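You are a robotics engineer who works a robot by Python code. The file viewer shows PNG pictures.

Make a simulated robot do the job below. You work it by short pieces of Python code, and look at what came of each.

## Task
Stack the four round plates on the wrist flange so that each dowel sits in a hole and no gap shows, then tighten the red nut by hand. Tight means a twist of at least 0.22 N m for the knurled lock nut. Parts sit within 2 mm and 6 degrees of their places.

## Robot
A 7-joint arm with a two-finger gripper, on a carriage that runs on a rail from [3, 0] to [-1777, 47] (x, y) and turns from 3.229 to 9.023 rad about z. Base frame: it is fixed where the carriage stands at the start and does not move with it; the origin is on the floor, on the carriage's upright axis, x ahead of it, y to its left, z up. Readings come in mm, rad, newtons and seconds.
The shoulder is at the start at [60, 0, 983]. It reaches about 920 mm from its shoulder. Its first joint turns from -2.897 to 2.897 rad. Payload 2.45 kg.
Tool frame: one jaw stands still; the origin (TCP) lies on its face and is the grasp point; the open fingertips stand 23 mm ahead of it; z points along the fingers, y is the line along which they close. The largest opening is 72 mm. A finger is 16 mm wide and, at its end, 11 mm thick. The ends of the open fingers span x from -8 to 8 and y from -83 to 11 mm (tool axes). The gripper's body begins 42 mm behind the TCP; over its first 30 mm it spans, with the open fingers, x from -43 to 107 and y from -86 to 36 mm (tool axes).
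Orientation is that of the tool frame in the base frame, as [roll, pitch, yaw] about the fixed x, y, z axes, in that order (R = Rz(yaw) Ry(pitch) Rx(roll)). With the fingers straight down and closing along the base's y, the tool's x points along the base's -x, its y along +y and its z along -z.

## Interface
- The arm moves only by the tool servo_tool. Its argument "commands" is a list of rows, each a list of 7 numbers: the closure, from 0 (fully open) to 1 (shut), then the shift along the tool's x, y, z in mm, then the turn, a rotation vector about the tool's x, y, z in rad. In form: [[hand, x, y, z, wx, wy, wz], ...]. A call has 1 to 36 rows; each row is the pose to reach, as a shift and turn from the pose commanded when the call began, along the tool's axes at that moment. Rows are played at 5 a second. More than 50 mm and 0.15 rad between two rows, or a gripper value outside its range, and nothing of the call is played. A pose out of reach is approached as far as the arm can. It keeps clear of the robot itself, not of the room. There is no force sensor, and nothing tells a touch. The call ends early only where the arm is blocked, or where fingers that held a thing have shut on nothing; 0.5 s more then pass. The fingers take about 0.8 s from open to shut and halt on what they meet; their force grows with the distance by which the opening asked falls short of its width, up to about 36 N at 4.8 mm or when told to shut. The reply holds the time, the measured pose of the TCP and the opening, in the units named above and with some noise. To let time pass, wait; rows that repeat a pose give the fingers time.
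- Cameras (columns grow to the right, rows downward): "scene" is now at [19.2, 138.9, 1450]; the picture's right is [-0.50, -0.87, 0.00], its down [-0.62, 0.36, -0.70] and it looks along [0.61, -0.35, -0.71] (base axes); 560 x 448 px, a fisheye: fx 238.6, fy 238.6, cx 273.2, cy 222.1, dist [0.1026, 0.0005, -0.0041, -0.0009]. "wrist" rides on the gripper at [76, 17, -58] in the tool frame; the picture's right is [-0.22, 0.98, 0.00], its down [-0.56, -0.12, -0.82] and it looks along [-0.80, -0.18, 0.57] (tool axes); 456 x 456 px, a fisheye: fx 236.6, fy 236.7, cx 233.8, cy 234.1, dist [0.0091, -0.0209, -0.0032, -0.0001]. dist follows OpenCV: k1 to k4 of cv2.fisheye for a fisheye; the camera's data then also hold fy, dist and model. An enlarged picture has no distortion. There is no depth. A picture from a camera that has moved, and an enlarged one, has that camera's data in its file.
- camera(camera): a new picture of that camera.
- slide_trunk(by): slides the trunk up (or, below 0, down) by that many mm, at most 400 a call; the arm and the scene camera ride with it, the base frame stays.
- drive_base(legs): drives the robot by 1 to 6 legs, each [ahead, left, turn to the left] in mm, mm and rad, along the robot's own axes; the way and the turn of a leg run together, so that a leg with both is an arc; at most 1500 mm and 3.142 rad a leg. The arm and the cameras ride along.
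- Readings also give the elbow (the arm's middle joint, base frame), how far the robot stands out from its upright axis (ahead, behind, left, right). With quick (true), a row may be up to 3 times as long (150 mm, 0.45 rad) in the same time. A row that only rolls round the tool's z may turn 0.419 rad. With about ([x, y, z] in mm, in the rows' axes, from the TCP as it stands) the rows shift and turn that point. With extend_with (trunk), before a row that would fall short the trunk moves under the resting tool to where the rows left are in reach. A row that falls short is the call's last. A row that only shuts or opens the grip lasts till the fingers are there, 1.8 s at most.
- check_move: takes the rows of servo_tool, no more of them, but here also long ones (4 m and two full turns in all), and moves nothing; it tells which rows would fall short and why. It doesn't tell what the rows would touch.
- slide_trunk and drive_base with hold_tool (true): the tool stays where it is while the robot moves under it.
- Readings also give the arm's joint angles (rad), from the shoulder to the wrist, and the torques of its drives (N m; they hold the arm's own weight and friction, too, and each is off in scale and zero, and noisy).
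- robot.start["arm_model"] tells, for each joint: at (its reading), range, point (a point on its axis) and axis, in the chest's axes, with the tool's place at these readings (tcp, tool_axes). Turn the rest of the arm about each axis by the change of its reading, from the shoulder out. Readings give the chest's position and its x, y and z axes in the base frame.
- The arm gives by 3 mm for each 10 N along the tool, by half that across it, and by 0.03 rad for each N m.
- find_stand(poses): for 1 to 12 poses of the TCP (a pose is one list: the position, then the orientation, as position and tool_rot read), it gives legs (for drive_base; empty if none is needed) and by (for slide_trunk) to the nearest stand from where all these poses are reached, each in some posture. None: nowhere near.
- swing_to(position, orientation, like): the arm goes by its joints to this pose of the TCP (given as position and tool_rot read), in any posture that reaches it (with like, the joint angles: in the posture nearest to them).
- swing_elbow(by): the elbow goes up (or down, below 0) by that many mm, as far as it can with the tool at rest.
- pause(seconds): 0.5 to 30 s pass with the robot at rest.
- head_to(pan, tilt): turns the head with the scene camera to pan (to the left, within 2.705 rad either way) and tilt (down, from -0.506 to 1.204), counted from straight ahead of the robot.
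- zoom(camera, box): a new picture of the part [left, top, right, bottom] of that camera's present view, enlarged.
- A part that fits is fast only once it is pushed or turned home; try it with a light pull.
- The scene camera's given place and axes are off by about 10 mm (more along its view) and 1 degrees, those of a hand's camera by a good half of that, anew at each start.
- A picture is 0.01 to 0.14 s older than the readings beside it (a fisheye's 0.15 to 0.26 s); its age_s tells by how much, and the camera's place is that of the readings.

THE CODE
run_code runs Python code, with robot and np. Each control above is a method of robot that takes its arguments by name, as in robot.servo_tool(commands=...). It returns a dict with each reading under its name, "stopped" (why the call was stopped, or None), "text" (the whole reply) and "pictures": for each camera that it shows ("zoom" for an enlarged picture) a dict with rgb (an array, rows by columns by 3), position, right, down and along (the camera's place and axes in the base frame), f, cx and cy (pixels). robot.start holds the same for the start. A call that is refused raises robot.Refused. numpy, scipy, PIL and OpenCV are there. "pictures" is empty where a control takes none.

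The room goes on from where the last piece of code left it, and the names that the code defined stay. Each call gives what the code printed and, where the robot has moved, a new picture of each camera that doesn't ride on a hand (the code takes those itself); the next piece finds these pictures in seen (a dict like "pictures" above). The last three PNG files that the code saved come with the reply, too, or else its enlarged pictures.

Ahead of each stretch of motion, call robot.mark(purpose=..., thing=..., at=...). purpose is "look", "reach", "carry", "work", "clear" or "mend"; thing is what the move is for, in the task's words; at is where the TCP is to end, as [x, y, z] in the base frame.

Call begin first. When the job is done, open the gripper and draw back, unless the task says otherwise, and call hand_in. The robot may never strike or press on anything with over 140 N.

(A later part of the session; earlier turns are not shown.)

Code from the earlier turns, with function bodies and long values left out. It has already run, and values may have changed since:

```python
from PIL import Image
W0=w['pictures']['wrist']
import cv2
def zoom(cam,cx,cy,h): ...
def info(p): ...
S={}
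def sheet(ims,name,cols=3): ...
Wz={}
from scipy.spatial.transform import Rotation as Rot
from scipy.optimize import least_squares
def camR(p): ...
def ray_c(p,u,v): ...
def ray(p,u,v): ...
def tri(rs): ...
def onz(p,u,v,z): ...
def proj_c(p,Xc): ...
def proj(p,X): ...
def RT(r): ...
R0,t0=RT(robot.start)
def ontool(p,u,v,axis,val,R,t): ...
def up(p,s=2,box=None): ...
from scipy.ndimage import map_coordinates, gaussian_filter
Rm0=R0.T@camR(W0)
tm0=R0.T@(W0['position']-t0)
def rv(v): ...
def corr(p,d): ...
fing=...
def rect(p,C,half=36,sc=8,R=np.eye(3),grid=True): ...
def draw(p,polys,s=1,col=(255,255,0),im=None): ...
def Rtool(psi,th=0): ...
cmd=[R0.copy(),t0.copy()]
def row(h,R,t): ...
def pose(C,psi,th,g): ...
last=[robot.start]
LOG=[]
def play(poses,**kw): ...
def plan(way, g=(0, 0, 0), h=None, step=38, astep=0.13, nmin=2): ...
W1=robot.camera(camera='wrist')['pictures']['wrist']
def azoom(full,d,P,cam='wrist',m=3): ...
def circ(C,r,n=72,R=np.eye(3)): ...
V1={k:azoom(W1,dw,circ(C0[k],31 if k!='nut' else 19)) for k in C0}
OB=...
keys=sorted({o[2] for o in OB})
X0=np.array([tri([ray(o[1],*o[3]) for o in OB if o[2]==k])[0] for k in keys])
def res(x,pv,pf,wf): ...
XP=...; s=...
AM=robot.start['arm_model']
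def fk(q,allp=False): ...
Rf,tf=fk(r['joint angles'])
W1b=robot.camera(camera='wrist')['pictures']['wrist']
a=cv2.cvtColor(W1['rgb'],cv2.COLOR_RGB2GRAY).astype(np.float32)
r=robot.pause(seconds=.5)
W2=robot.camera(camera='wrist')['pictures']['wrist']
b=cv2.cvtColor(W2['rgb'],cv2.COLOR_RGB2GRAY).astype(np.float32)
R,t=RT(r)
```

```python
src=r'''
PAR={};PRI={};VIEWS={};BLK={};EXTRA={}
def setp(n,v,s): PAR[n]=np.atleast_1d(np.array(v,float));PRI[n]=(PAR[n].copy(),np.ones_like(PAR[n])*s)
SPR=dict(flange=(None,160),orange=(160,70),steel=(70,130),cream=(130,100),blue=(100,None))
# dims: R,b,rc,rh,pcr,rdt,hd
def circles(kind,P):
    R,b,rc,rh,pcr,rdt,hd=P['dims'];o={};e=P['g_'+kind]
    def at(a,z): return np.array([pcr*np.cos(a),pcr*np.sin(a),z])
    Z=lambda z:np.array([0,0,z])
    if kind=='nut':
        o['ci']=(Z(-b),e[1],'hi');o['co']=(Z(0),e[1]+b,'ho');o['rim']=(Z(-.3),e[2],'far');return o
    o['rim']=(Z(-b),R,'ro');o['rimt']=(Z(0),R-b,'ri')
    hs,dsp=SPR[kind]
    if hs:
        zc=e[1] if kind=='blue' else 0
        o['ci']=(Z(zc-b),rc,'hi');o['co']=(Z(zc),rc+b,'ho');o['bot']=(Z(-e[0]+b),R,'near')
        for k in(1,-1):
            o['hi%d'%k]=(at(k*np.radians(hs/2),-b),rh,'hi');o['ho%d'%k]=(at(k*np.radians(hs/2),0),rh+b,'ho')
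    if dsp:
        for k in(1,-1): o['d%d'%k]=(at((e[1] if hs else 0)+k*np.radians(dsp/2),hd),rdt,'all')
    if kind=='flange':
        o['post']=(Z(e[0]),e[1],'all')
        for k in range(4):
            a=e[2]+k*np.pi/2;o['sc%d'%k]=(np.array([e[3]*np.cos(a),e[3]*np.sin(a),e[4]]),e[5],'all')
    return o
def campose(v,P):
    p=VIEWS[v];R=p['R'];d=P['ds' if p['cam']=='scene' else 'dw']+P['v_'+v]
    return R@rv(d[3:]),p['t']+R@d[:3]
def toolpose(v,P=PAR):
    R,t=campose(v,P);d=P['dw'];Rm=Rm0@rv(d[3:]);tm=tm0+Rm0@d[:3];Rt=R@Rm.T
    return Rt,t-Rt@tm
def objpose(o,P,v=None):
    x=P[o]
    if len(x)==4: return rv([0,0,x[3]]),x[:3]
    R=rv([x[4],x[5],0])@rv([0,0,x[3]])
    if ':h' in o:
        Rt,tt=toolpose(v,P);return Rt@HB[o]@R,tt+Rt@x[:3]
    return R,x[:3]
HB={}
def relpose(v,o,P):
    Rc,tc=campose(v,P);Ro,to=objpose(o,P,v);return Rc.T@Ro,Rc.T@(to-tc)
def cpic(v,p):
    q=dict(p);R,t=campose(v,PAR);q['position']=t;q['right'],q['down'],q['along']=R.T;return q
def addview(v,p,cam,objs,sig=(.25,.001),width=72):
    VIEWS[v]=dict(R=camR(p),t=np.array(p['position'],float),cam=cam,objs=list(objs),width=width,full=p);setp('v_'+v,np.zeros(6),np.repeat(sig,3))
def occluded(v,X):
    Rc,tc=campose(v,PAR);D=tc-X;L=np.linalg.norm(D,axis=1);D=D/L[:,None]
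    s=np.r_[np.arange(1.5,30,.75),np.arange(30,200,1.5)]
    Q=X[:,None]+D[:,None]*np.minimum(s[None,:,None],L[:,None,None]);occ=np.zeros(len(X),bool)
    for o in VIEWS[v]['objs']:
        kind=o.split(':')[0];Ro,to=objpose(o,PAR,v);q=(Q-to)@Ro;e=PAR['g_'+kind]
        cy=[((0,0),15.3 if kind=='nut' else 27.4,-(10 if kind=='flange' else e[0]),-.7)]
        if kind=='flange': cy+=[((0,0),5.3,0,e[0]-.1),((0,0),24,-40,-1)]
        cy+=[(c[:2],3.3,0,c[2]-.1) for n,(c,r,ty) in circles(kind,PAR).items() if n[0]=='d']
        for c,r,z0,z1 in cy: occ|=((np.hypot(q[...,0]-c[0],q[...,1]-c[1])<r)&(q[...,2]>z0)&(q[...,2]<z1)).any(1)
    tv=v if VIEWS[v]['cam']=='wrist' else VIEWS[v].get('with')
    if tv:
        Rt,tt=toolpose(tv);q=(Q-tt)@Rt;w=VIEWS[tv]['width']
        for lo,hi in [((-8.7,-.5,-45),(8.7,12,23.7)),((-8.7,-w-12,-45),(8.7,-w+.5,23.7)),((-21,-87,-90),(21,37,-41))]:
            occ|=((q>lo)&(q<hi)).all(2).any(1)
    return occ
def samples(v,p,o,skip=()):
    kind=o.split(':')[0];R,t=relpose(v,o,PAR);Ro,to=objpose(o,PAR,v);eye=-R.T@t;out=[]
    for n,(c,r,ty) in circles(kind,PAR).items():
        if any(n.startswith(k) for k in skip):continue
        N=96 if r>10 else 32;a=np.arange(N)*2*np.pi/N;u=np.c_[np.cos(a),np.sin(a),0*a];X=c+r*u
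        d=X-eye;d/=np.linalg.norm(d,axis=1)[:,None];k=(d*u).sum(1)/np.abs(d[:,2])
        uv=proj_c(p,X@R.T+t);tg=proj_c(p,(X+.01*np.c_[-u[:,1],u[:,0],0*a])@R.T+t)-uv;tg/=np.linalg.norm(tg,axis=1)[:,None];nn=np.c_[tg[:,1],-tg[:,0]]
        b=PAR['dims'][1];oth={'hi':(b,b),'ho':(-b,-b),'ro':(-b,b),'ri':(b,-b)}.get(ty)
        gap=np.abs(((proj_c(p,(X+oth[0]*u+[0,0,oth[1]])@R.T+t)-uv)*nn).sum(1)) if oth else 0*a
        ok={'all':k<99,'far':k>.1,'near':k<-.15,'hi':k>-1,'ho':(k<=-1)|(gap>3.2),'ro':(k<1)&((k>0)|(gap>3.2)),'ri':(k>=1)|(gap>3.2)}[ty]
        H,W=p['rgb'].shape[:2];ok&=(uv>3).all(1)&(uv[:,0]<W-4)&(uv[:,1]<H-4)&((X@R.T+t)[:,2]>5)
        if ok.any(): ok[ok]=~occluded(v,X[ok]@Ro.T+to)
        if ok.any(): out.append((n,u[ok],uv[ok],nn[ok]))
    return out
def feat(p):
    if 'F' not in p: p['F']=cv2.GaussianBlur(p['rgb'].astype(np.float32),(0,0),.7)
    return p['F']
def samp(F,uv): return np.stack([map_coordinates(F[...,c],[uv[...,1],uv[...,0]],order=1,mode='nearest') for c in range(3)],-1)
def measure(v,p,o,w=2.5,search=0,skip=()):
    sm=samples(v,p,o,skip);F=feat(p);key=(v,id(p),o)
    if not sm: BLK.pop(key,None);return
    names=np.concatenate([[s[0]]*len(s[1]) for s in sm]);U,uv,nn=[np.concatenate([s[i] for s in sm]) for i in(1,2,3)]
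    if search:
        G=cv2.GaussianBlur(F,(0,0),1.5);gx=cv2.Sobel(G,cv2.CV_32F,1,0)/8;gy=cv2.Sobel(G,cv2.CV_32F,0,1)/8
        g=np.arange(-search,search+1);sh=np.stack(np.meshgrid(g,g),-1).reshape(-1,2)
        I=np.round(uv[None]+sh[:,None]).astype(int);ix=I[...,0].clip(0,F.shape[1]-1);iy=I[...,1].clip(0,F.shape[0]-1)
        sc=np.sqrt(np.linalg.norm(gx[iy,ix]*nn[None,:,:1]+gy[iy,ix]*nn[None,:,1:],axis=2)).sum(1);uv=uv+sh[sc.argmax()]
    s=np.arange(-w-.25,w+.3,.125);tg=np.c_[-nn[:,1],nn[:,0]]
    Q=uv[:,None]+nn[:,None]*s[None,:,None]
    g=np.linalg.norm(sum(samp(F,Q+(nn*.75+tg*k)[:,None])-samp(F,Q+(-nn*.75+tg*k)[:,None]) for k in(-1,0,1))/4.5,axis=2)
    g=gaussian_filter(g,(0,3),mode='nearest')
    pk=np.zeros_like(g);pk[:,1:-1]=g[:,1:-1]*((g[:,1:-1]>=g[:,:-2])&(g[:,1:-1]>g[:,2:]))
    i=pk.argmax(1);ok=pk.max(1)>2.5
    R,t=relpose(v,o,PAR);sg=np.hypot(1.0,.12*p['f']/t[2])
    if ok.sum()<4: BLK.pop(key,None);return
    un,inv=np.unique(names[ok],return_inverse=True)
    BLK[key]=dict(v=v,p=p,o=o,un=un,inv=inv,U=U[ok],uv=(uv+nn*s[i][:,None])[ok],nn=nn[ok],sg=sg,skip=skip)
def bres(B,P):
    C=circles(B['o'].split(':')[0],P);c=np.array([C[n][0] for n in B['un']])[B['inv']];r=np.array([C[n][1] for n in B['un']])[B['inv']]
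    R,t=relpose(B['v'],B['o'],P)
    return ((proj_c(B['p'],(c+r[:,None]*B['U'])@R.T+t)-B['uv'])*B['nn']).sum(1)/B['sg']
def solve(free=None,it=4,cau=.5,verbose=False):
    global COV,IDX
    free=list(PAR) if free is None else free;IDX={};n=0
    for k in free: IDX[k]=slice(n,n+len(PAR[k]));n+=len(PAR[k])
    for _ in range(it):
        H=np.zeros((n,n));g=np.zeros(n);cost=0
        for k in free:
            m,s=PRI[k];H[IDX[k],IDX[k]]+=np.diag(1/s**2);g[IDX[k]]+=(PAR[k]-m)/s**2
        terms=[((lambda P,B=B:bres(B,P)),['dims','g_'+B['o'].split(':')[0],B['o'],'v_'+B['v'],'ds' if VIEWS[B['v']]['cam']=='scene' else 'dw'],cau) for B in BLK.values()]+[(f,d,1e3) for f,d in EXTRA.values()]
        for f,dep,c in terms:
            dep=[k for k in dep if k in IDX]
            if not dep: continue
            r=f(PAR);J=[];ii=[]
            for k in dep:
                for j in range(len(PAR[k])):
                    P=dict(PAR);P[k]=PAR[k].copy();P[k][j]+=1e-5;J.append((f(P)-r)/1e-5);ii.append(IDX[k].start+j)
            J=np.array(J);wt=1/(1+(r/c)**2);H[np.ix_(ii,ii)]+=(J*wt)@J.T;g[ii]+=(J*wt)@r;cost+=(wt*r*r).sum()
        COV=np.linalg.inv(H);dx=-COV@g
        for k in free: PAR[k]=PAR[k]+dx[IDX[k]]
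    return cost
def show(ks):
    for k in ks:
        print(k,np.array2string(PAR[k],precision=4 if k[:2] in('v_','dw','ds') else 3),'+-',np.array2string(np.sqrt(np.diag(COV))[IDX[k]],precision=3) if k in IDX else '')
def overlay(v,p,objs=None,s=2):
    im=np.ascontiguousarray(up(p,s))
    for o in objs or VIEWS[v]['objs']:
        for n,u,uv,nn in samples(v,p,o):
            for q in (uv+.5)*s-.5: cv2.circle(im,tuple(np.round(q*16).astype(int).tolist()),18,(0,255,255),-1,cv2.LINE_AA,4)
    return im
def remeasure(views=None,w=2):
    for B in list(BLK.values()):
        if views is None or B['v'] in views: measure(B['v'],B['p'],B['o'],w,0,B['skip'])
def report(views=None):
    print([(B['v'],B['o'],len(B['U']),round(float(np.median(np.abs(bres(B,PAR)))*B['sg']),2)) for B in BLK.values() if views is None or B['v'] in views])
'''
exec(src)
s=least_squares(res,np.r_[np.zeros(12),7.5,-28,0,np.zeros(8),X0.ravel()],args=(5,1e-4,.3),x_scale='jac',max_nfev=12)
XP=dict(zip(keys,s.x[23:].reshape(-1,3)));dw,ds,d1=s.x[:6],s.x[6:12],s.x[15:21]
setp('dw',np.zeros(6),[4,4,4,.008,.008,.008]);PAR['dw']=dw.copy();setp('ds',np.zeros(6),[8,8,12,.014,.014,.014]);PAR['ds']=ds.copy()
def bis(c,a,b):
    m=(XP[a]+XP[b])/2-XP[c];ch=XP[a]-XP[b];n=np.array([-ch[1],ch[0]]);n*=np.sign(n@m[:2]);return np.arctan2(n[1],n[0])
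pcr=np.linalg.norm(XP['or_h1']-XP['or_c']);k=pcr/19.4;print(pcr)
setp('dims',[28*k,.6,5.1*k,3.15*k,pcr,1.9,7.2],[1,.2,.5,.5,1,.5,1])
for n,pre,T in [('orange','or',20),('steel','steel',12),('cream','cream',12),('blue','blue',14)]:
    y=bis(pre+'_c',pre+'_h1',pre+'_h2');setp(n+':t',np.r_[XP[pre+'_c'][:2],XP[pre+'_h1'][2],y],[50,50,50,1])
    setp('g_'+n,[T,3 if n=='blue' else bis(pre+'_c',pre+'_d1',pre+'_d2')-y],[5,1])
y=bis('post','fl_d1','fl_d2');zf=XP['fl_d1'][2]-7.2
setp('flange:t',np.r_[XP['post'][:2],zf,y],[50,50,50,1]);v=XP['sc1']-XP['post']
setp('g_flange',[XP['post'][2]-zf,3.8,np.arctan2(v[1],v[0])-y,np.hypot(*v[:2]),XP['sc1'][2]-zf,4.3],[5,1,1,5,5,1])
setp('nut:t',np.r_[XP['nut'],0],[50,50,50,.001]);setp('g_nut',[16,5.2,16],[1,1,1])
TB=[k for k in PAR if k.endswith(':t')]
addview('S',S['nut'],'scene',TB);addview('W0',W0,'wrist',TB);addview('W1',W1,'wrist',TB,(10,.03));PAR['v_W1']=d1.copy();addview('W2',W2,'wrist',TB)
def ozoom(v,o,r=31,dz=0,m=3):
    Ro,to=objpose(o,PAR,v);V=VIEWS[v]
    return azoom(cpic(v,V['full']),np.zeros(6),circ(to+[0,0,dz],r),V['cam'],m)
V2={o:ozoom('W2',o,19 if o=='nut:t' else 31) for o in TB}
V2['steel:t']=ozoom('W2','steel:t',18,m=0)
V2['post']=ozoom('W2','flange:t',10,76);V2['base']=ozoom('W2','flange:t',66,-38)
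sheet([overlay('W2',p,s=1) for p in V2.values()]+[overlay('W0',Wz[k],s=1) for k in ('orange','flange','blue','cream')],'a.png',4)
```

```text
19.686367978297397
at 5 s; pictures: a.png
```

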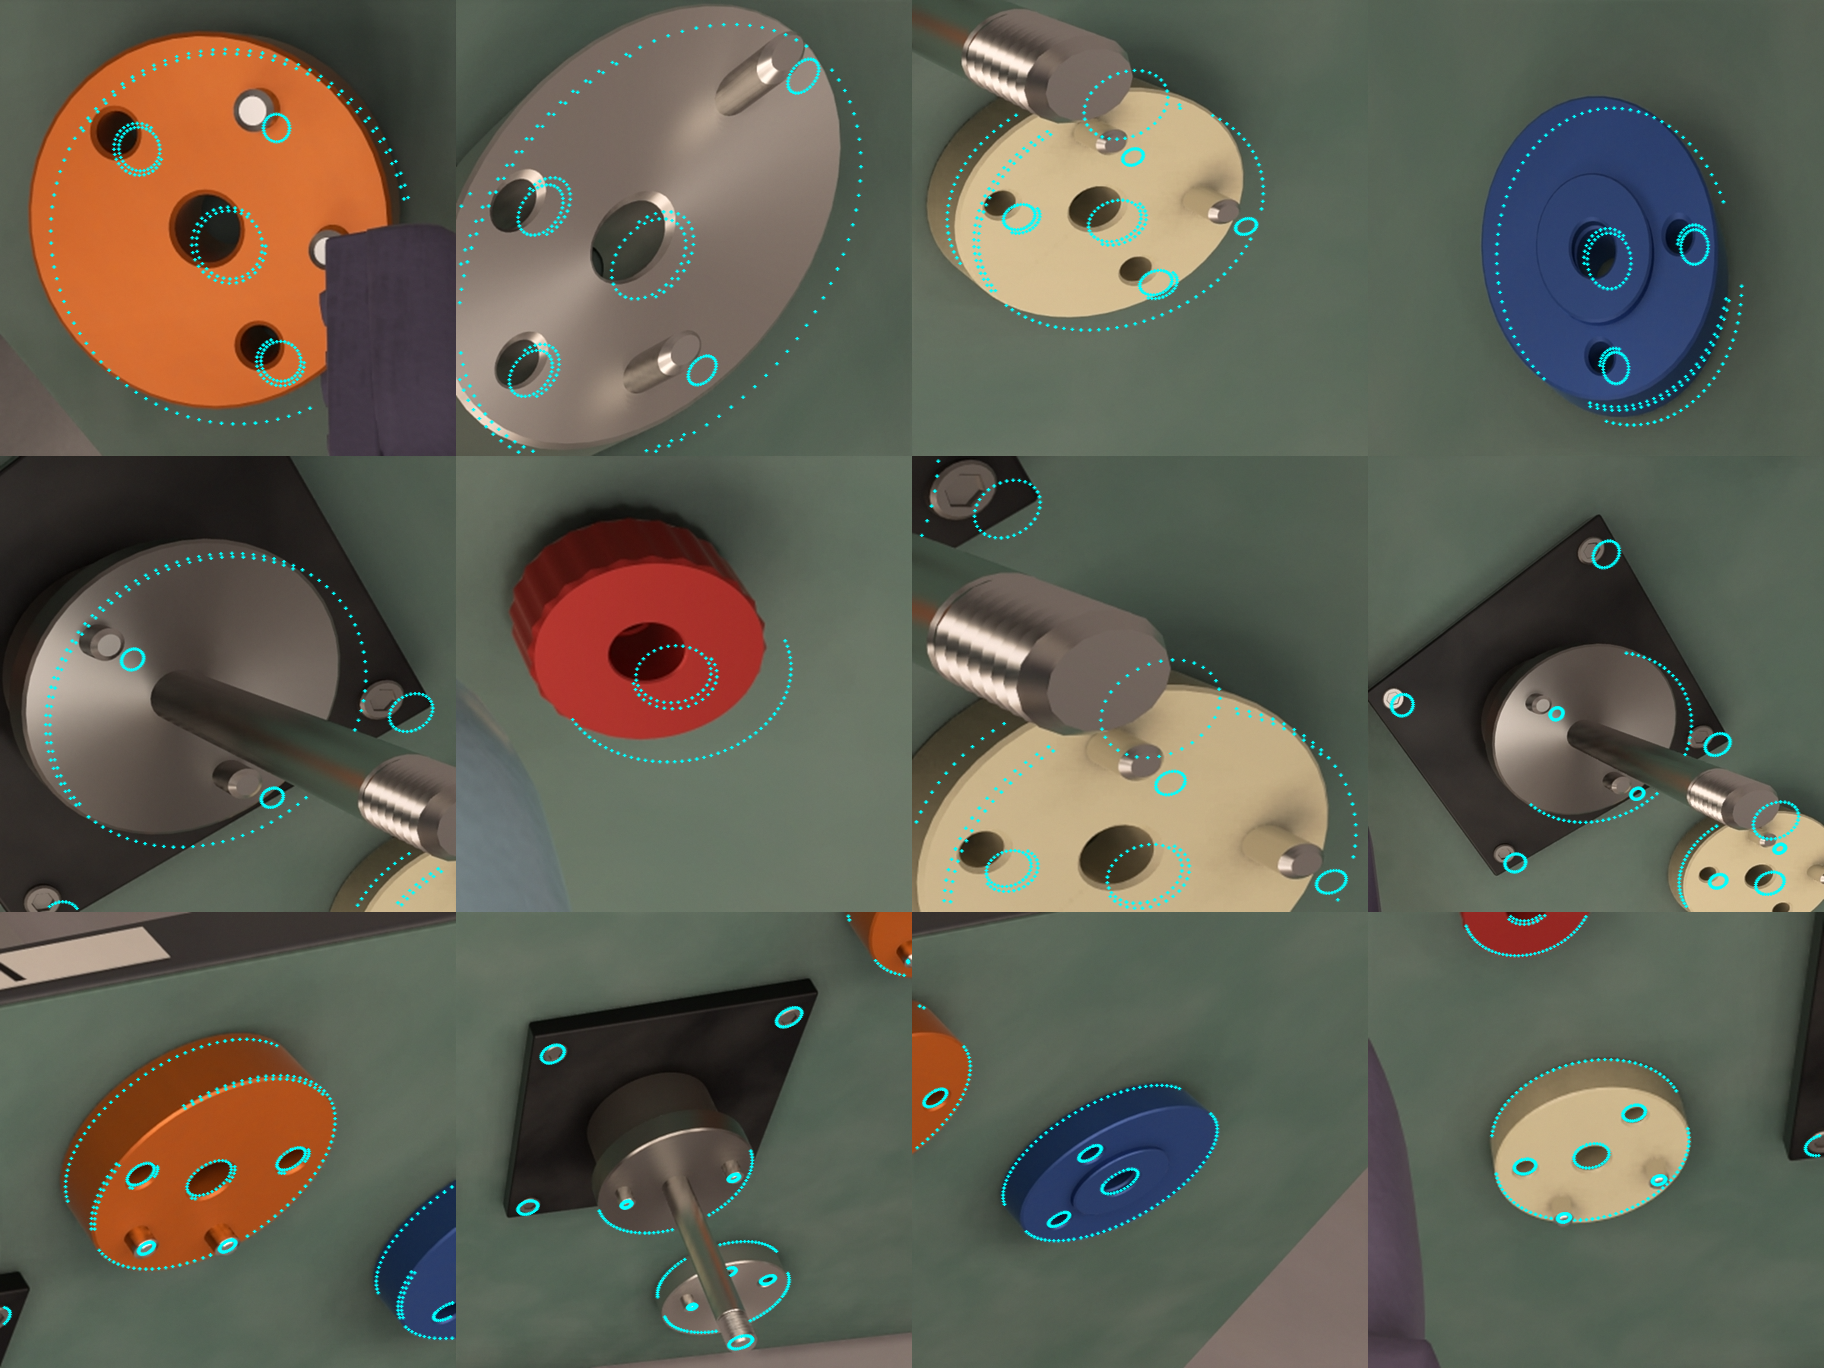

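```python
import time;T0=time.time()
PAR['g_orange'][0]=22;PAR['dims'][1]=.8
setp('pad',[7.3,-30.3,.4],[1,3,.4])
fing=[(V1['mov'],(725-456,982-912),(1,-72,0)),(V1['mov'],(843-456,1097-912),(-1,-72,0)),(V1['movb'],(1498-1368,1143-912),(1,-72,1)),(V1['movb'],(1701-1368,1206-912),(-1,-72,1)),(V1['fix'],(151,1031-912),(1,0,0)),(V1['fixb'],(1076-912,1134-912),(1,0,1)),(V1['fixb'],(1132-912,1241-912),(-1,0,1))]
def fres(P):
    d=P['dw'];Rm=Rm0@rv(d[3:]);tm=tm0+Rm0@d[:3];hw,zb,nub=P['pad'];r=[]
    for p,uv,(sx,y,bz) in fing:
        X=np.array([sx*hw,y+(nub if y==0 else -nub),zb if bz else 23]);r+=list((proj_c(p,Rm.T@(X-tm))[0]-uv)/12)
    return np.array(r)
EXTRA['fing']=(fres,['dw','pad'])
PL=['orange','steel','cream','blue'];setp('ztab',[855],[50])
EXTRA['tab']=(lambda P:np.array([(P[n+':t'][2]-P['g_'+n][0]-P['ztab'][0])/.05 for n in PL]),['ztab']+[n+':t' for n in PL]+['g_'+n for n in PL])
for o in TB:
    n=o[:-2]
    measure('S',S[n],o,3,4);measure('W0',Wz[n],o,3,4);measure('W1',V1[n],o,4,6);measure('W2',V2[o],o,5,35)
measure('W0',Wz['fl2'],'flange:t',3,4);measure('W1',V1['base'],'flange:t',4,4);measure('W1',V1['post'],'flange:t',6,10)
print(solve(it=5,cau=2))
measure('W2',V2['base'],'flange:t',4,4);measure('W2',V2['post'],'flange:t',6,10)
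for w in (3,2):
    remeasure(w=w);print(solve(it=4),time.time()-T0)
show(PAR);report()
sheet([overlay('W2',p,s=1) for p in V2.values()]+[overlay('W0',Wz[k],s=1) for k in ('orange','flange','blue','cream')],'a.png',4)
```

```text
4420.066438045912
439.9179202749359 2.8911123275756836
324.4970184932336 3.7891337871551514
dw [-3.5505  1.1125 -5.1596  0.0014 -0.0014 -0.0005] +- [0.362 0.495 0.697 0.001 0.001 0.002]
ds [ -3.4519   4.9264 -15.9832   0.0158  -0.0127  -0.0043] +- [1.139 0.867 0.941 0.001 0.002 0.002]
dims [28.894  0.767  5.247  3.245 19.935  1.994  8.025] +- [0.036 0.008 0.014 0.01  0.026 0.01  0.026]
orange:t [ 414.109 -120.915  875.165    3.037] +- [0.399 0.369 0.857 0.002]
g_orange [23.906 -3.229] +- [0.068 0.002]
steel:t [ 633.148 -146.977  865.087    2.748] +- [0.509 0.676 0.864 0.003]
g_steel [13.824 -3.492] +- [0.068 0.002]
cream:t [ 535.578 -316.244  864.178   -2.699] +- [0.387 0.463 0.859 0.002]
g_cream [12.912  3.054] +- [0.054 0.002]
blue:t [468.902 -14.532 867.269  -1.435] +- [0.59  0.512 0.864 0.002]
g_blue [16.04   3.207] +- [0.067 0.078]
flange:t [ 502.933 -204.166  901.139   -2.993] +- [0.356 0.43  0.842 0.002]
g_flange [ 82.135   3.959   5.323  60.601 -38.532   4.394] +- [0.11  0.013 0.001 0.079 0.068 0.018]
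nut:t [ 435.195 -331.323  867.654    0.   ] +- [0.333 0.308 0.858 0.001]
g_nut [16.     5.36  16.111] +- [1.    0.026 0.04 ]
v_S [-0.0034  0.0048 -0.0069  0.0001 -0.0001 -0.    ] +- [0.25  0.25  0.25  0.001 0.001 0.001]
v_W0 [-0.0386 -0.1273  0.0865  0.0004  0.0003 -0.0006] +- [0.244 0.238 0.242 0.001 0.001 0.001]
v_W1 [-1.1163  2.4262 -1.0241 -0.0077  0.012  -0.0119] +- [0.248 0.252 0.23  0.001 0.001 0.001]
v_W2 [-0.0251  0.0202 -0.1519 -0.0002 -0.0005  0.0008] +- [0.245 0.249 0.229 0.001 0.001 0.001]
pad [  7.675 -30.594   0.534] +- [0.38  0.724 0.269]
ztab [851.254] +- [0.869]
[('S', 'orange:t', 240, 0.15), ('W0', 'orange:t', 376, 0.18), ('W1', 'orange:t', 353, 0.18), ('W2', 'orange:t', 355, 0.18), ('S', 'steel:t', 246, 0.21), ('W0', 'steel:t', 209, 0.17), ('W1', 'steel:t', 241, 0.32), ('W2', 'steel:t', 321, 0.22), ('S', 'cream:t', 240, 0.16), ('W0', 'cream:t', 334, 0.17), ('W1', 'cream:t', 325, 0.17), ('W2', 'cream:t', 328, 0.15), ('S', 'blue:t', 185, 0.13), ('W0', 'blue:t', 213, 0.14), ('W1', 'blue:t', 302, 0.18), ('W2', 'blue:t', 301, 0.16), ('S', 'flange:t', 225, 0.2), ('W0', 'flange:t', 225, 0.2), ('W1', 'flange:t', 269, 0.17), ('W2', 'flange:t', 255, 0.18), ('S', 'nut:t', 78, 0.26), ('W0', 'nut:t', 85, 0.19), ('W1', 'nut:t', 75, 0.3), ('W2', 'nut:t', 75, 0.25), ('W0', 'flange:t', 273, 0.15), ('W1', 'flange:t', 267, 0.31), ('W1', 'flange:t', 30, 0.28), ('W2', 'flange:t', 262, 0.37), ('W2', 'flange:t', 60, 0.41)]
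at 5 s; pictures: a.png
```

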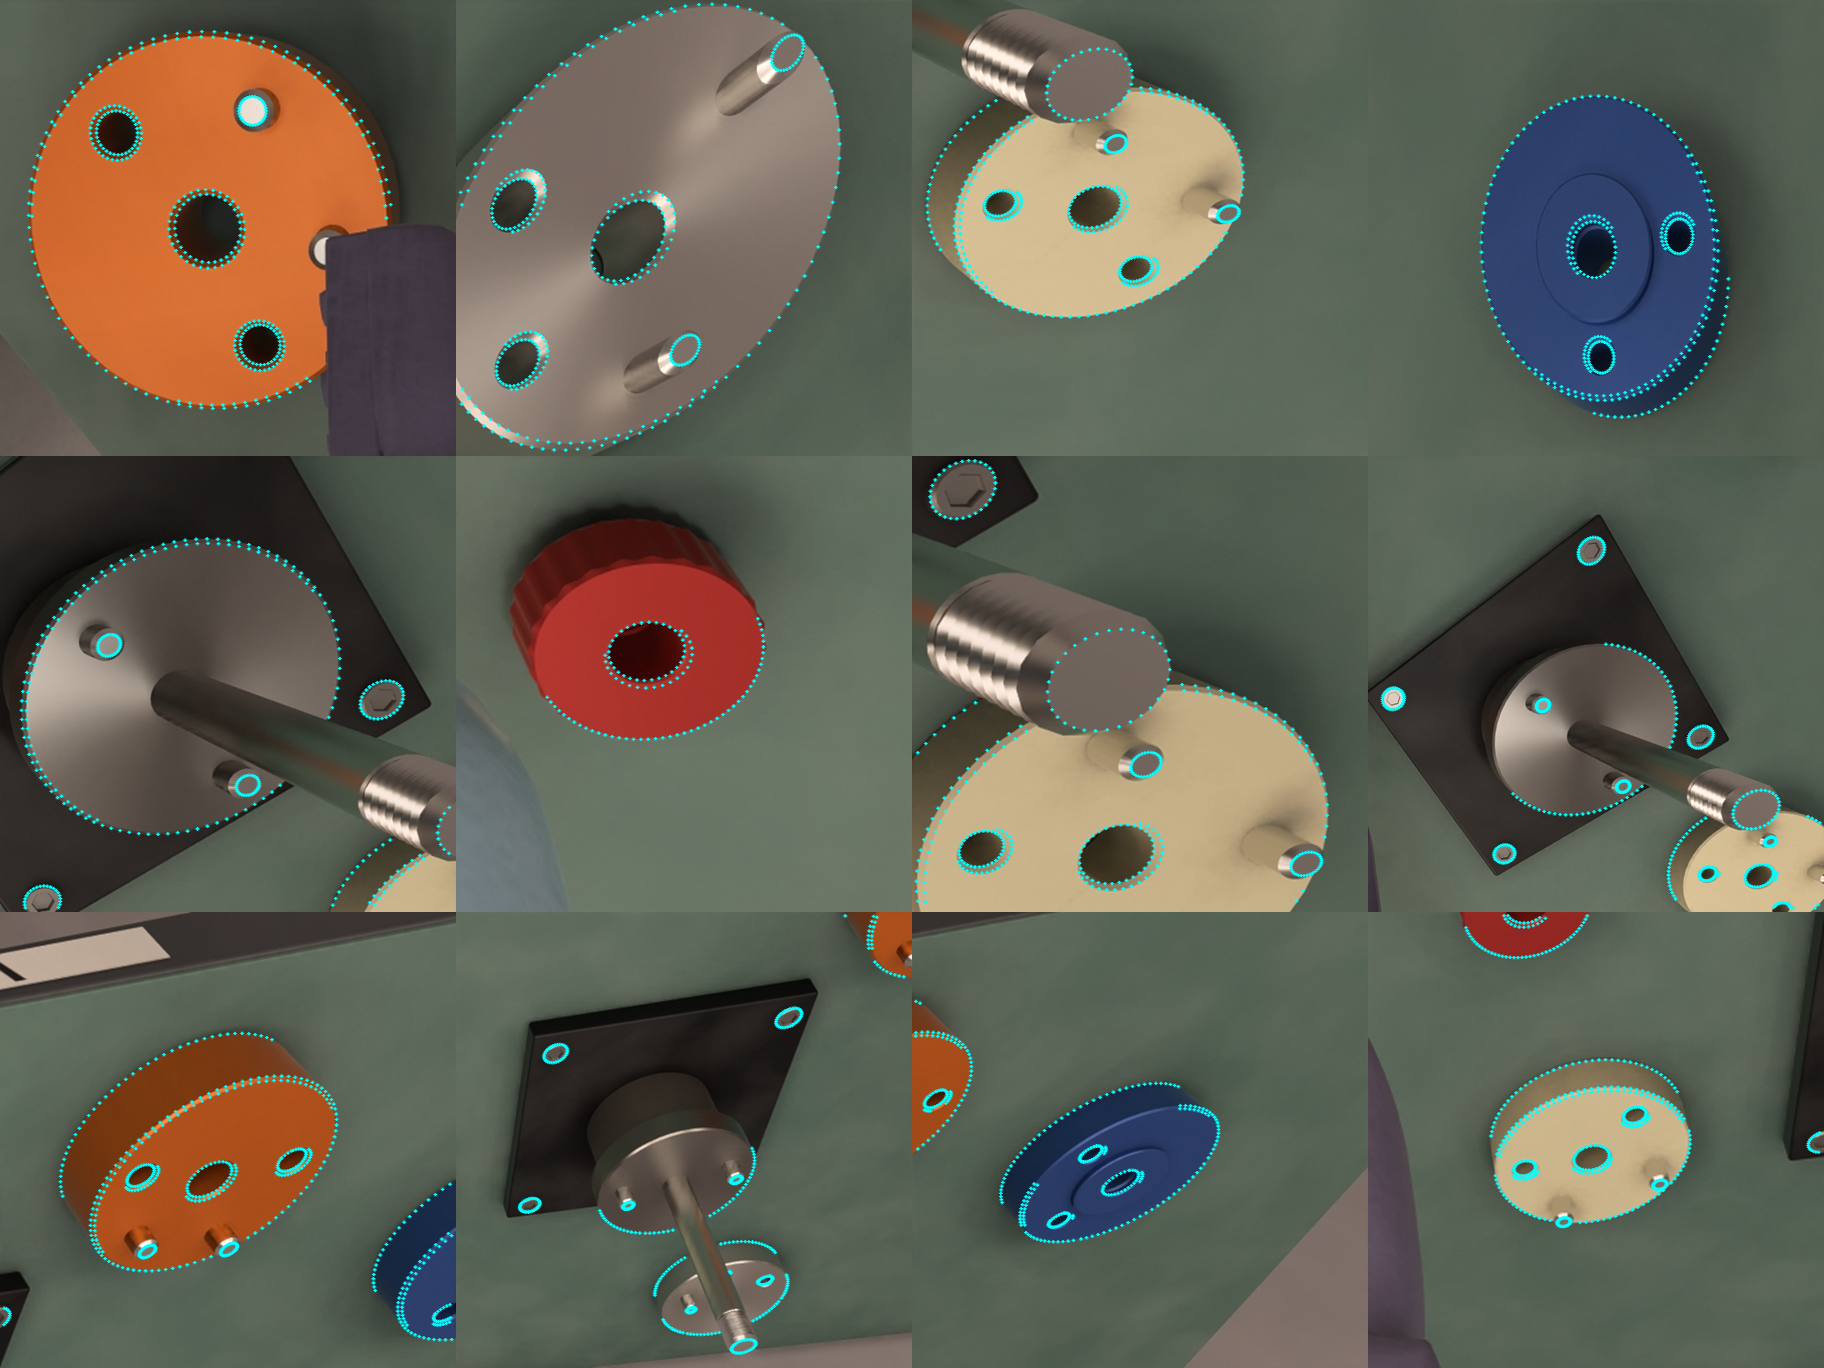

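```python
PRI['dims']=(np.array([29,.8,5.25,3.25,20,2,8]),np.array([.02,.05,.1,.1,.005,.05,.05]))
print(solve());show(['dw','dims','orange:t','flange:t','ztab','g_flange']+['g_'+n for n in PL])
print(fk(r['joint angles'],True)[3]+r['chest position'])
def settle(ps,n=2): return ps+[ps[-1]]*n
gO=np.array([4,-31.5,8.]);C=PAR['orange:t'][:3]
tg=pose(C,60,35,gO);mid=pose(C+[0,0,45],60,35,gO+[0,-2,0])
robot.mark(purpose='reach',thing='orange plate',at=tg[1].round(0).tolist())
r=play(settle(plan([mid,tg],gO,step=25)))
def look(v,objs,use,search=12,fit=True):
    p=robot.camera(camera='wrist')['pictures']['wrist'];addview(v,p,'wrist',objs,width=last[0]['width']);VIEWS[v]['cmd']=(cmd[0].copy(),cmd[1].copy());Z=[]
    for u in use:
        o,a=(u,()) if isinstance(u,str) else (u[0],u[1:])
        try: z=ozoom(v,o,*a)
        except Exception as e: print(o,e);continue
        Z.append(z);measure(v,z,o,4,search)
    VIEWS[v]['Z']=Z
    if fit: refit(v)
    sheet([p['rgb']]+[overlay(v,z,s=1) for z in Z],'a.png',3)
    return Z
def refit(v):
    solve(it=3,cau=2)
    for w in(3,2): remeasure([v],w);solve(it=3)
    report([v]);show(['v_'+v,'dw'])
def intool(v,o):
    Rt,tt=toolpose(v);Ro,to=objpose(o,PAR,v);return Rt.T@Ro,Rt.T@(to-tt)
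look('W3',TB,['orange:t','blue:t',('flange:t',45,-15)])
print(intool('W3','orange:t')[1],toolpose('W3')[1]-cmd[1]);show(['orange:t','flange:t'])
```

```text
325.91243963854976
dw [-3.6421  0.7083 -5.406   0.0012 -0.0012 -0.0006] +- [0.361 0.468 0.692 0.001 0.001 0.002]
dims [28.984  0.773  5.261  3.253 19.999  2.     8.035] +- [0.012 0.008 0.012 0.009 0.005 0.01  0.022]
orange:t [ 414.363 -120.335  874.322    3.037] +- [0.389 0.292 0.786 0.002]
flange:t [ 503.452 -203.831  900.384   -2.993] +- [0.294 0.41  0.783 0.002]
ztab [850.355] +- [0.789]
g_flange [ 82.37    3.972   5.323  60.775 -38.643   4.409] +- [0.057 0.013 0.001 0.036 0.053 0.017]
g_orange [23.965 -3.228] +- [0.064 0.002]
g_steel [13.876 -3.492] +- [0.066 0.002]
g_cream [12.951  3.053] +- [0.052 0.002]
g_blue [16.08   3.239] +- [0.065 0.076]
[[  59.4     -0.5    815.2  ]
 [  59.4     -0.5    983.6  ]
 [  81.799  -31.002 1099.363]
 [ 165.268 -121.373 1358.261]
 [ 250.035 -170.663 1307.2  ]
 [ 383.157 -237.006 1144.52 ]
 [ 403.275 -202.027 1087.321]]
9 rows; stopped None t 6.4 pos [439.0, -143.5, 877.6] err [ 1.29 -0.6  -0.98] [ 0.004 -0.002  0.002] w 72.0
  q [0.948, 0.578, 0.41, 2.211, 0.602, 0.674, 0.628] tau [0.25, -15.99, 2.51, -6.34, 0.41, 0.68, -0.02] chest [-0.6, -0.5, 983.4]
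[('W3', 'orange:t', 383, 0.23), ('W3', 'blue:t', 255, 0.15), ('W3', 'flange:t', 163, 0.19)]
v_W3 [ 0.1504 -0.0536 -0.9101  0.001   0.0004 -0.0004] +- [0.179 0.168 0.167 0.001 0.001 0.001]
dw [-3.6624  0.5145 -5.7631  0.0017 -0.0011 -0.0009] +- [0.329 0.458 0.666 0.001 0.001 0.002]
[  5.858 -30.653   9.049] [-2.03  -1.209 -0.728]
orange:t [ 414.037 -120.199  873.87     3.037] +- [0.343 0.265 0.76  0.002]
flange:t [ 503.183 -203.74   899.923   -2.993] +- [0.26  0.372 0.757 0.002]
at 6 s; pictures: scene, a.png
```

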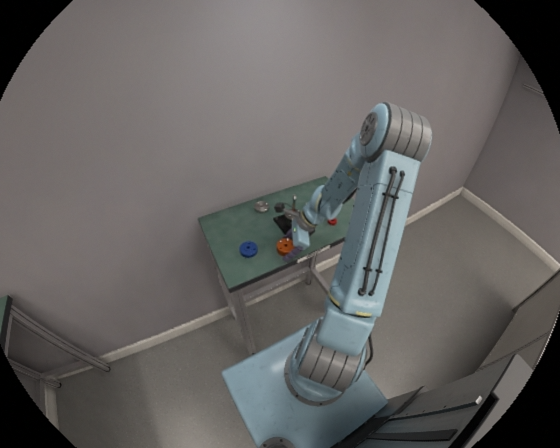

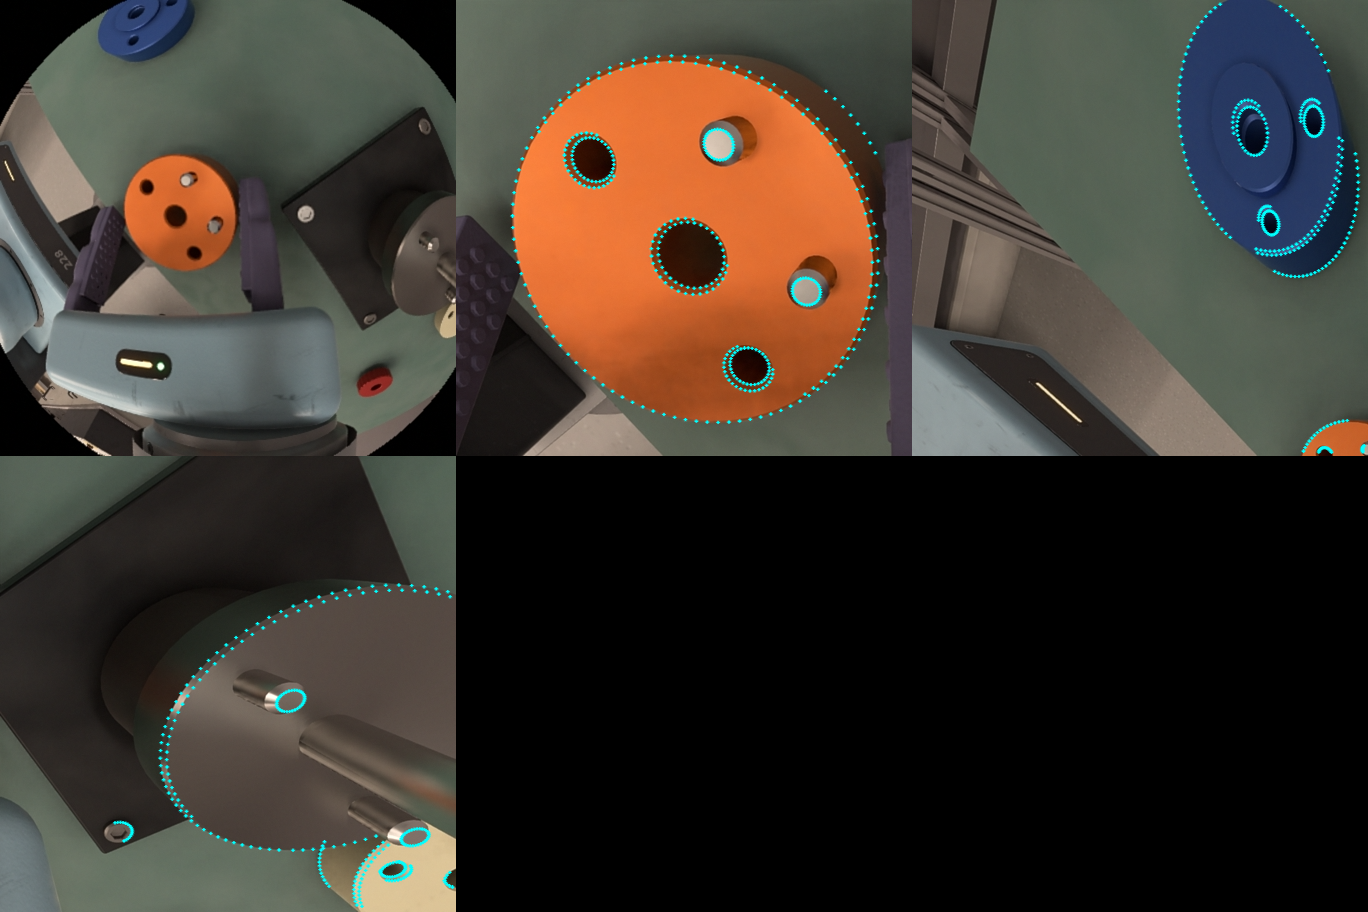

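```python
def diag(v,r):
    R,t=RT(r);Rf,tf=fk(r['joint angles']);tf=tf+r['chest position'];V=VIEWS[v]
    print(v,'read-fk',t-tf,Rot.from_matrix(R@Rf.T).as_rotvec(),'cam in read',R.T@(V['t']-t),'cam in fk',Rf.T@(V['t']-tf),1000*Rot.from_matrix(Rm0.T@Rf.T@V['R']).as_rotvec())
diag('W0',robot.start);diag('W1',LOG[0][2]);diag('W3',r)
print(Rot.from_matrix(toolpose('W3')[0]@cmd[0].T).as_rotvec())
print(fres(PAR)*12,PAR['pad'])
```

```text
W0 read-fk [0.607 0.273 0.709] [-0.    -0.001  0.001] cam in read [ 76.734  16.956 -56.304] cam in fk [ 76.214  17.153 -56.918] [-1.213  0.961 -0.538]
W1 read-fk [-0.173  0.069  0.449] [ 0.001 -0.001 -0.002] cam in read [ 76.378  16.98  -57.048] cam in fk [ 76.496  16.795 -57.591] [ 0.246 -0.742 -3.361]
W3 read-fk [ 1.864 -0.174 -0.098] [ 0.001  0.002 -0.   ] cam in read [ 74.375  14.033 -57.293] cam in fk [ 74.947  15.98  -56.706] [-1.772 -2.609 -2.045]
[ 0.004 -0.001  0.004]
[ 0.037  8.796  5.702 16.317 12.966 -4.689 10.069  9.735 -0.795 15.212  3.819  0.856  4.188  3.269] [  7.932 -30.235   0.665]
at 6 s; pictures: none, as the robot has not moved
```

```python
tmN=np.array([75.9,16.7,-57.6]);RmN=Rm0@rv([-.0009,-.0008,-.002])
def rebase(v,r,keep=True):
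    V=VIEWS[v];p=V['full'];old=campose(v,PAR)
    R1,t1=RT(r);Rf,tf=fk(r['joint angles']);tf=tf+r['chest position']
    R2=camR(p)@RmN.T;t2=p['position']-R2@tmN
    R=Rot.from_matrix([Rf,R1,R2]).mean([.6,.2,.2]).as_matrix();t=.7*tf+.15*t1+.15*t2
    V['R'],V['t']=R@Rm0,t+R@tm0;V['raw']=[(Rf,tf),(R1,t1),(R2,t2)]
    PRI['v_'+v]=(np.zeros(6),np.repeat([.35,.0012],3))
    if keep: PAR['v_'+v]=np.r_[V['R'].T@(old[1]-V['t']),Rot.from_matrix(V['R'].T@old[0]).as_rotvec()]-PAR['dw']
rebase('W0',robot.start);rebase('W3',r)
rebase('W2',{'position':[434.8,-146.8,996.7],'tool_rot':[-3.141,-.615,1.049],'joint angles':[0.937,0.316,0.368,2.112,0.384,1.045,0.761],'chest position':[-.6,-.5,983.6]})
def look(v,objs,use,search=12,fit=True):
    p=robot.camera(camera='wrist')['pictures']['wrist'];addview(v,p,'wrist',objs,width=last[0]['width']);rebase(v,last[0],False);VIEWS[v]['cmd']=(cmd[0].copy(),cmd[1].copy());Z=[]
    for k in [k for k in BLK if k[0]==v]: del BLK[k]
    for u in use:
        o,a=(u,()) if isinstance(u,str) else (u[0],u[1:])
        try: z=ozoom(v,o,*a)
        except Exception as e: print(o,e);continue
        Z.append(z);measure(v,z,o,4,search)
    VIEWS[v]['Z']=Z
    if fit: refit(v)
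    sheet([p['rgb']]+[overlay(v,z,s=1) for z in Z],'a.png',3)
    return Z
print(solve());show(['dw','v_W0','v_W2','v_W3','orange:t','flange:t','ztab'])
print(intool('W3','orange:t')[1],toolpose('W3')[1]-cmd[1]);print(fres(PAR)*12,PAR['pad'])
```

```text
351.06183807444177
dw [-3.1952  1.4434 -5.4042  0.0012 -0.0029 -0.0008] +- [0.363 0.487 0.73  0.001 0.001 0.002]
v_W0 [ 0.0727 -0.1603  0.0901 -0.0002  0.0005  0.    ] +- [0.311 0.301 0.287 0.001 0.001 0.001]
v_W2 [ 0.2077  0.041   0.0111 -0.     -0.0003  0.0005] +- [0.245 0.227 0.222 0.001 0.001 0.001]
v_W3 [-0.1598  0.0844 -0.1641  0.0004 -0.0002 -0.0005] +- [0.246 0.228 0.226 0.001 0.001 0.001]
orange:t [ 415.105 -120.24   873.656    3.035] +- [0.392 0.318 0.824 0.002]
flange:t [ 504.076 -203.976  899.716   -2.995] +- [0.301 0.435 0.822 0.002]
ztab [849.652] +- [0.827]
[  4.99  -30.57    8.434] [-0.545 -0.315 -0.892]
[-1.287 -1.41  -0.177  2.062  4.823 -5.218 -3.762  6.473 -4.766  2.694 -2.443  0.46  -2.627 -0.736] [  7.586 -31.003   0.606]
at 6 s; pictures: none, as the robot has not moved
```

```python
def wrap(a): return (a+np.pi)%(2*np.pi)-np.pi
def close(shift,wd):
    R,t=cmd;s=R@np.array(shift,float)
    return play([(1-(wd+3)/72,R,t+s*.7),(1-(wd-2)/72,R,t+s),(1.,R,t+s)])
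r=close([0,-1.4,0],58)
gO=np.array([5,-29,8.4]);C=PAR['orange:t'][:3];F=PAR['flange:t'];ztop=F[2]+PAR['g_flange'][0]
dpsi=np.degrees(wrap(F[3]-PAR['orange:t'][3]));print(dpsi,ztop)
assert 53<r['width']<60
robot.mark(purpose='carry',thing='orange plate',at=pose([F[0],F[1],F[2]+24],60+dpsi,35,gO)[1].round(0).tolist())
way=[pose(C+[0,0,60],60+dpsi*.2,35,gO),pose([C[0]+22,C[1]-21,ztop+24+14],60+dpsi*.6,35,gO),pose([F[0],F[1],ztop+24+14],60+dpsi,35,gO)]
r=play(settle(plan(way,gO,step=30)))
def held(n,g,psi,th):
    o=n+':h';HB[o]=Rtool(psi,th).T;setp(o,np.r_[g,PAR[n+':t'][3],0,0],[3,3,3,.001 if n=='nut' else .1,.05,.05]);return o
held('orange',gO,60,35)
OBJ=[o for o in TB if o!='orange:t']
look('W4',OBJ+['orange:h'],['orange:h','steel:t','cream:t','nut:t',('flange:t',66,-38)])
def rel(v,o,ref='flange:t'):
    Ro,to=objpose(o,PAR,v);n=o.split(':')[0];T=PAR['g_'+n][0];F=PAR['flange:t']
    bot=to-Ro[:,2]*T;yaw=np.arctan2(Ro[1,0],Ro[0,0]);m=ref.split(':')[0]
    yt=PAR[ref][3]+(0 if m=='flange' else PAR['g_'+m][1])
    print('bottom-flange',bot-F[:3],'top',to-F[:3],'axis deg',np.degrees(Ro[:2,2]),'yaw err deg',np.degrees(wrap(yaw-yt)))
    return Ro,to,yt
show(['orange:h']);rel('W4','orange:h');
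```

```text
3 rows; stopped None t 7.7 pos [436.1, -142.8, 875.7] err [-0.4  -0.6  -2.88] [ 0.004 -0.002  0.005] w 56.7
  q [0.949, 0.578, 0.41, 2.217, 0.604, 0.672, 0.625] tau [0.2, -16.32, 2.65, -6.42, 0.33, 0.78, -0.02] chest [-0.6, -0.5, 983.4]
14.527192998724503 982.1359694784833
14 rows; stopped None t 10.9 pos [528.4, -220.1, 1023.2] err [-1.25  0.2  -0.95] [-0.001  0.003 -0.004] w 56.7
  q [0.876, 0.588, 0.38, 1.55, -0.023, 1.47, 0.712] tau [0.2, -20.56, 2.94, -9.66, 0.81, 0.87, -0.04] chest [-0.5, -0.5, 983.3]
[('W4', 'orange:h', 362, 0.17), ('W4', 'steel:t', 324, 0.16), ('W4', 'cream:t', 340, 0.22), ('W4', 'nut:t', 75, 0.2), ('W4', 'flange:t', 80, 0.55)]
v_W4 [ 0.172   0.3112  0.2788  0.0003  0.0002 -0.0005] +- [0.238 0.262 0.202 0.001 0.001 0.001]
dw [-3.4845  1.4016 -5.0386  0.0011 -0.0017 -0.0026] +- [0.304 0.46  0.633 0.001 0.001 0.001]
orange:h [  4.814 -28.801   8.34    3.033  -0.003   0.002] +- [0.352 0.282 0.687 0.002 0.002 0.002]
bottom-flange [-0.42  -1.638 95.814] top [ -0.313  -1.562 119.799] axis deg [0.256 0.182] yaw err deg -0.38106387624508586
at 11 s; pictures: scene, a.png
```

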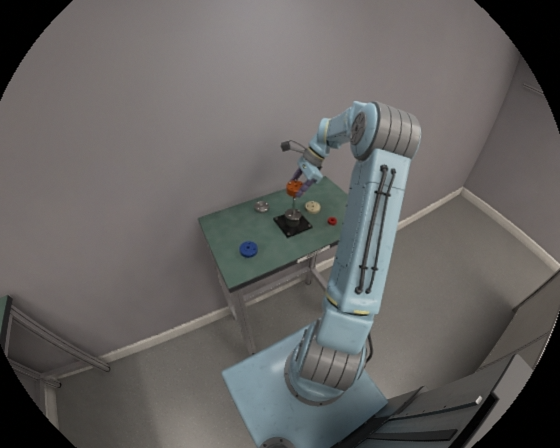

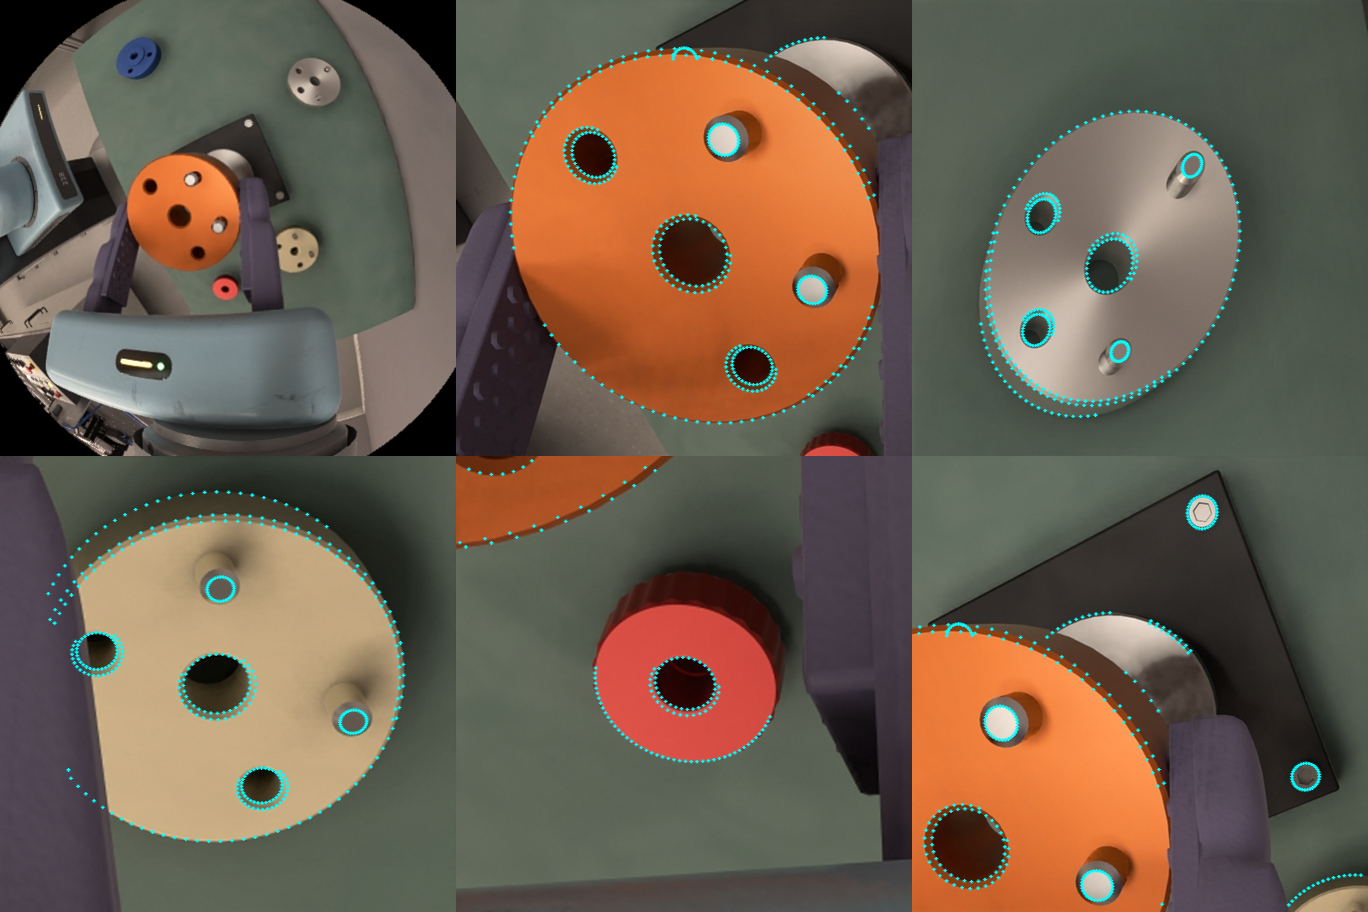

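```python
def aim(v,o,zbot,ref='flange:t',rot=1.,yaw=True,gain=1.):
    # commanded pose that puts the held part on the post's axis with its underside zbot over the flange face
    Ro,to=objpose(o,PAR,v);n=o.split(':')[0];T=PAR['g_'+n][0];F=PAR['flange:t'];m=ref.split(':')[0]
    yt=PAR[ref][3]+(0 if m=='flange' else PAR['g_'+m][1]) if yaw else np.arctan2(Ro[1,0],Ro[0,0])
    dR=rv(rot*Rot.from_matrix(rv([0,0,yt])@Ro.T).as_rotvec());bot=to-Ro[:,2]*T;Rc,tc=VIEWS[v]['cmd']
    goal=F[:3]+[0,0,zbot];goal[:2]=bot[:2]+gain*(goal[:2]-bot[:2])
    return dR@Rc,goal+dR@(tc-bot)
HP=PAR['g_flange'][0]
r=play(settle(plan([aim('W4','orange:h',HP+1.5)],gO,step=6)))
look('W5',OBJ+['orange:h'],['orange:h','steel:t','cream:t','blue:t','nut:t',('flange:t',66,-38)])
rel('W5','orange:h');
def szoom(P,r=30,v='S'):
    return azoom(cpic('S',robot.start['pictures']['scene']),np.zeros(6),circ(P,r),'scene')
G=szoom([504,-204,985]);Image.fromarray(up(G)).save('b.png')
```

```text
5 rows; stopped None t 12.0 pos [530.3, -218.0, 1010.8] err [ 0.26  0.58 -1.52] [ 0.004  0.002 -0.001] w 56.7
  q [0.874, 0.602, 0.38, 1.567, -0.005, 1.438, 0.702] tau [0.8, -20.68, 2.94, -9.61, 0.87, 0.93, -0.07] chest [-0.5, -0.6, 983.3]
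[('W5', 'orange:h', 361, 0.14), ('W5', 'steel:t', 326, 0.17), ('W5', 'cream:t', 317, 0.16), ('W5', 'blue:t', 297, 0.19), ('W5', 'nut:t', 73, 0.21), ('W5', 'flange:t', 82, 0.34)]
v_W5 [-0.113  -0.0625 -0.0717 -0.0004  0.0016 -0.0008] +- [0.194 0.21  0.173 0.001 0.001 0.001]
dw [-3.5461  1.3454 -5.0037  0.001  -0.0012 -0.0028] +- [0.284 0.453 0.609 0.001 0.001 0.001]
bottom-flange [ 0.743  0.691 83.997] top [  0.681   0.634 107.978] axis deg [-0.149 -0.137] yaw err deg 0.1564934083348418
at 12 s; pictures: scene, a.png, b.png
```

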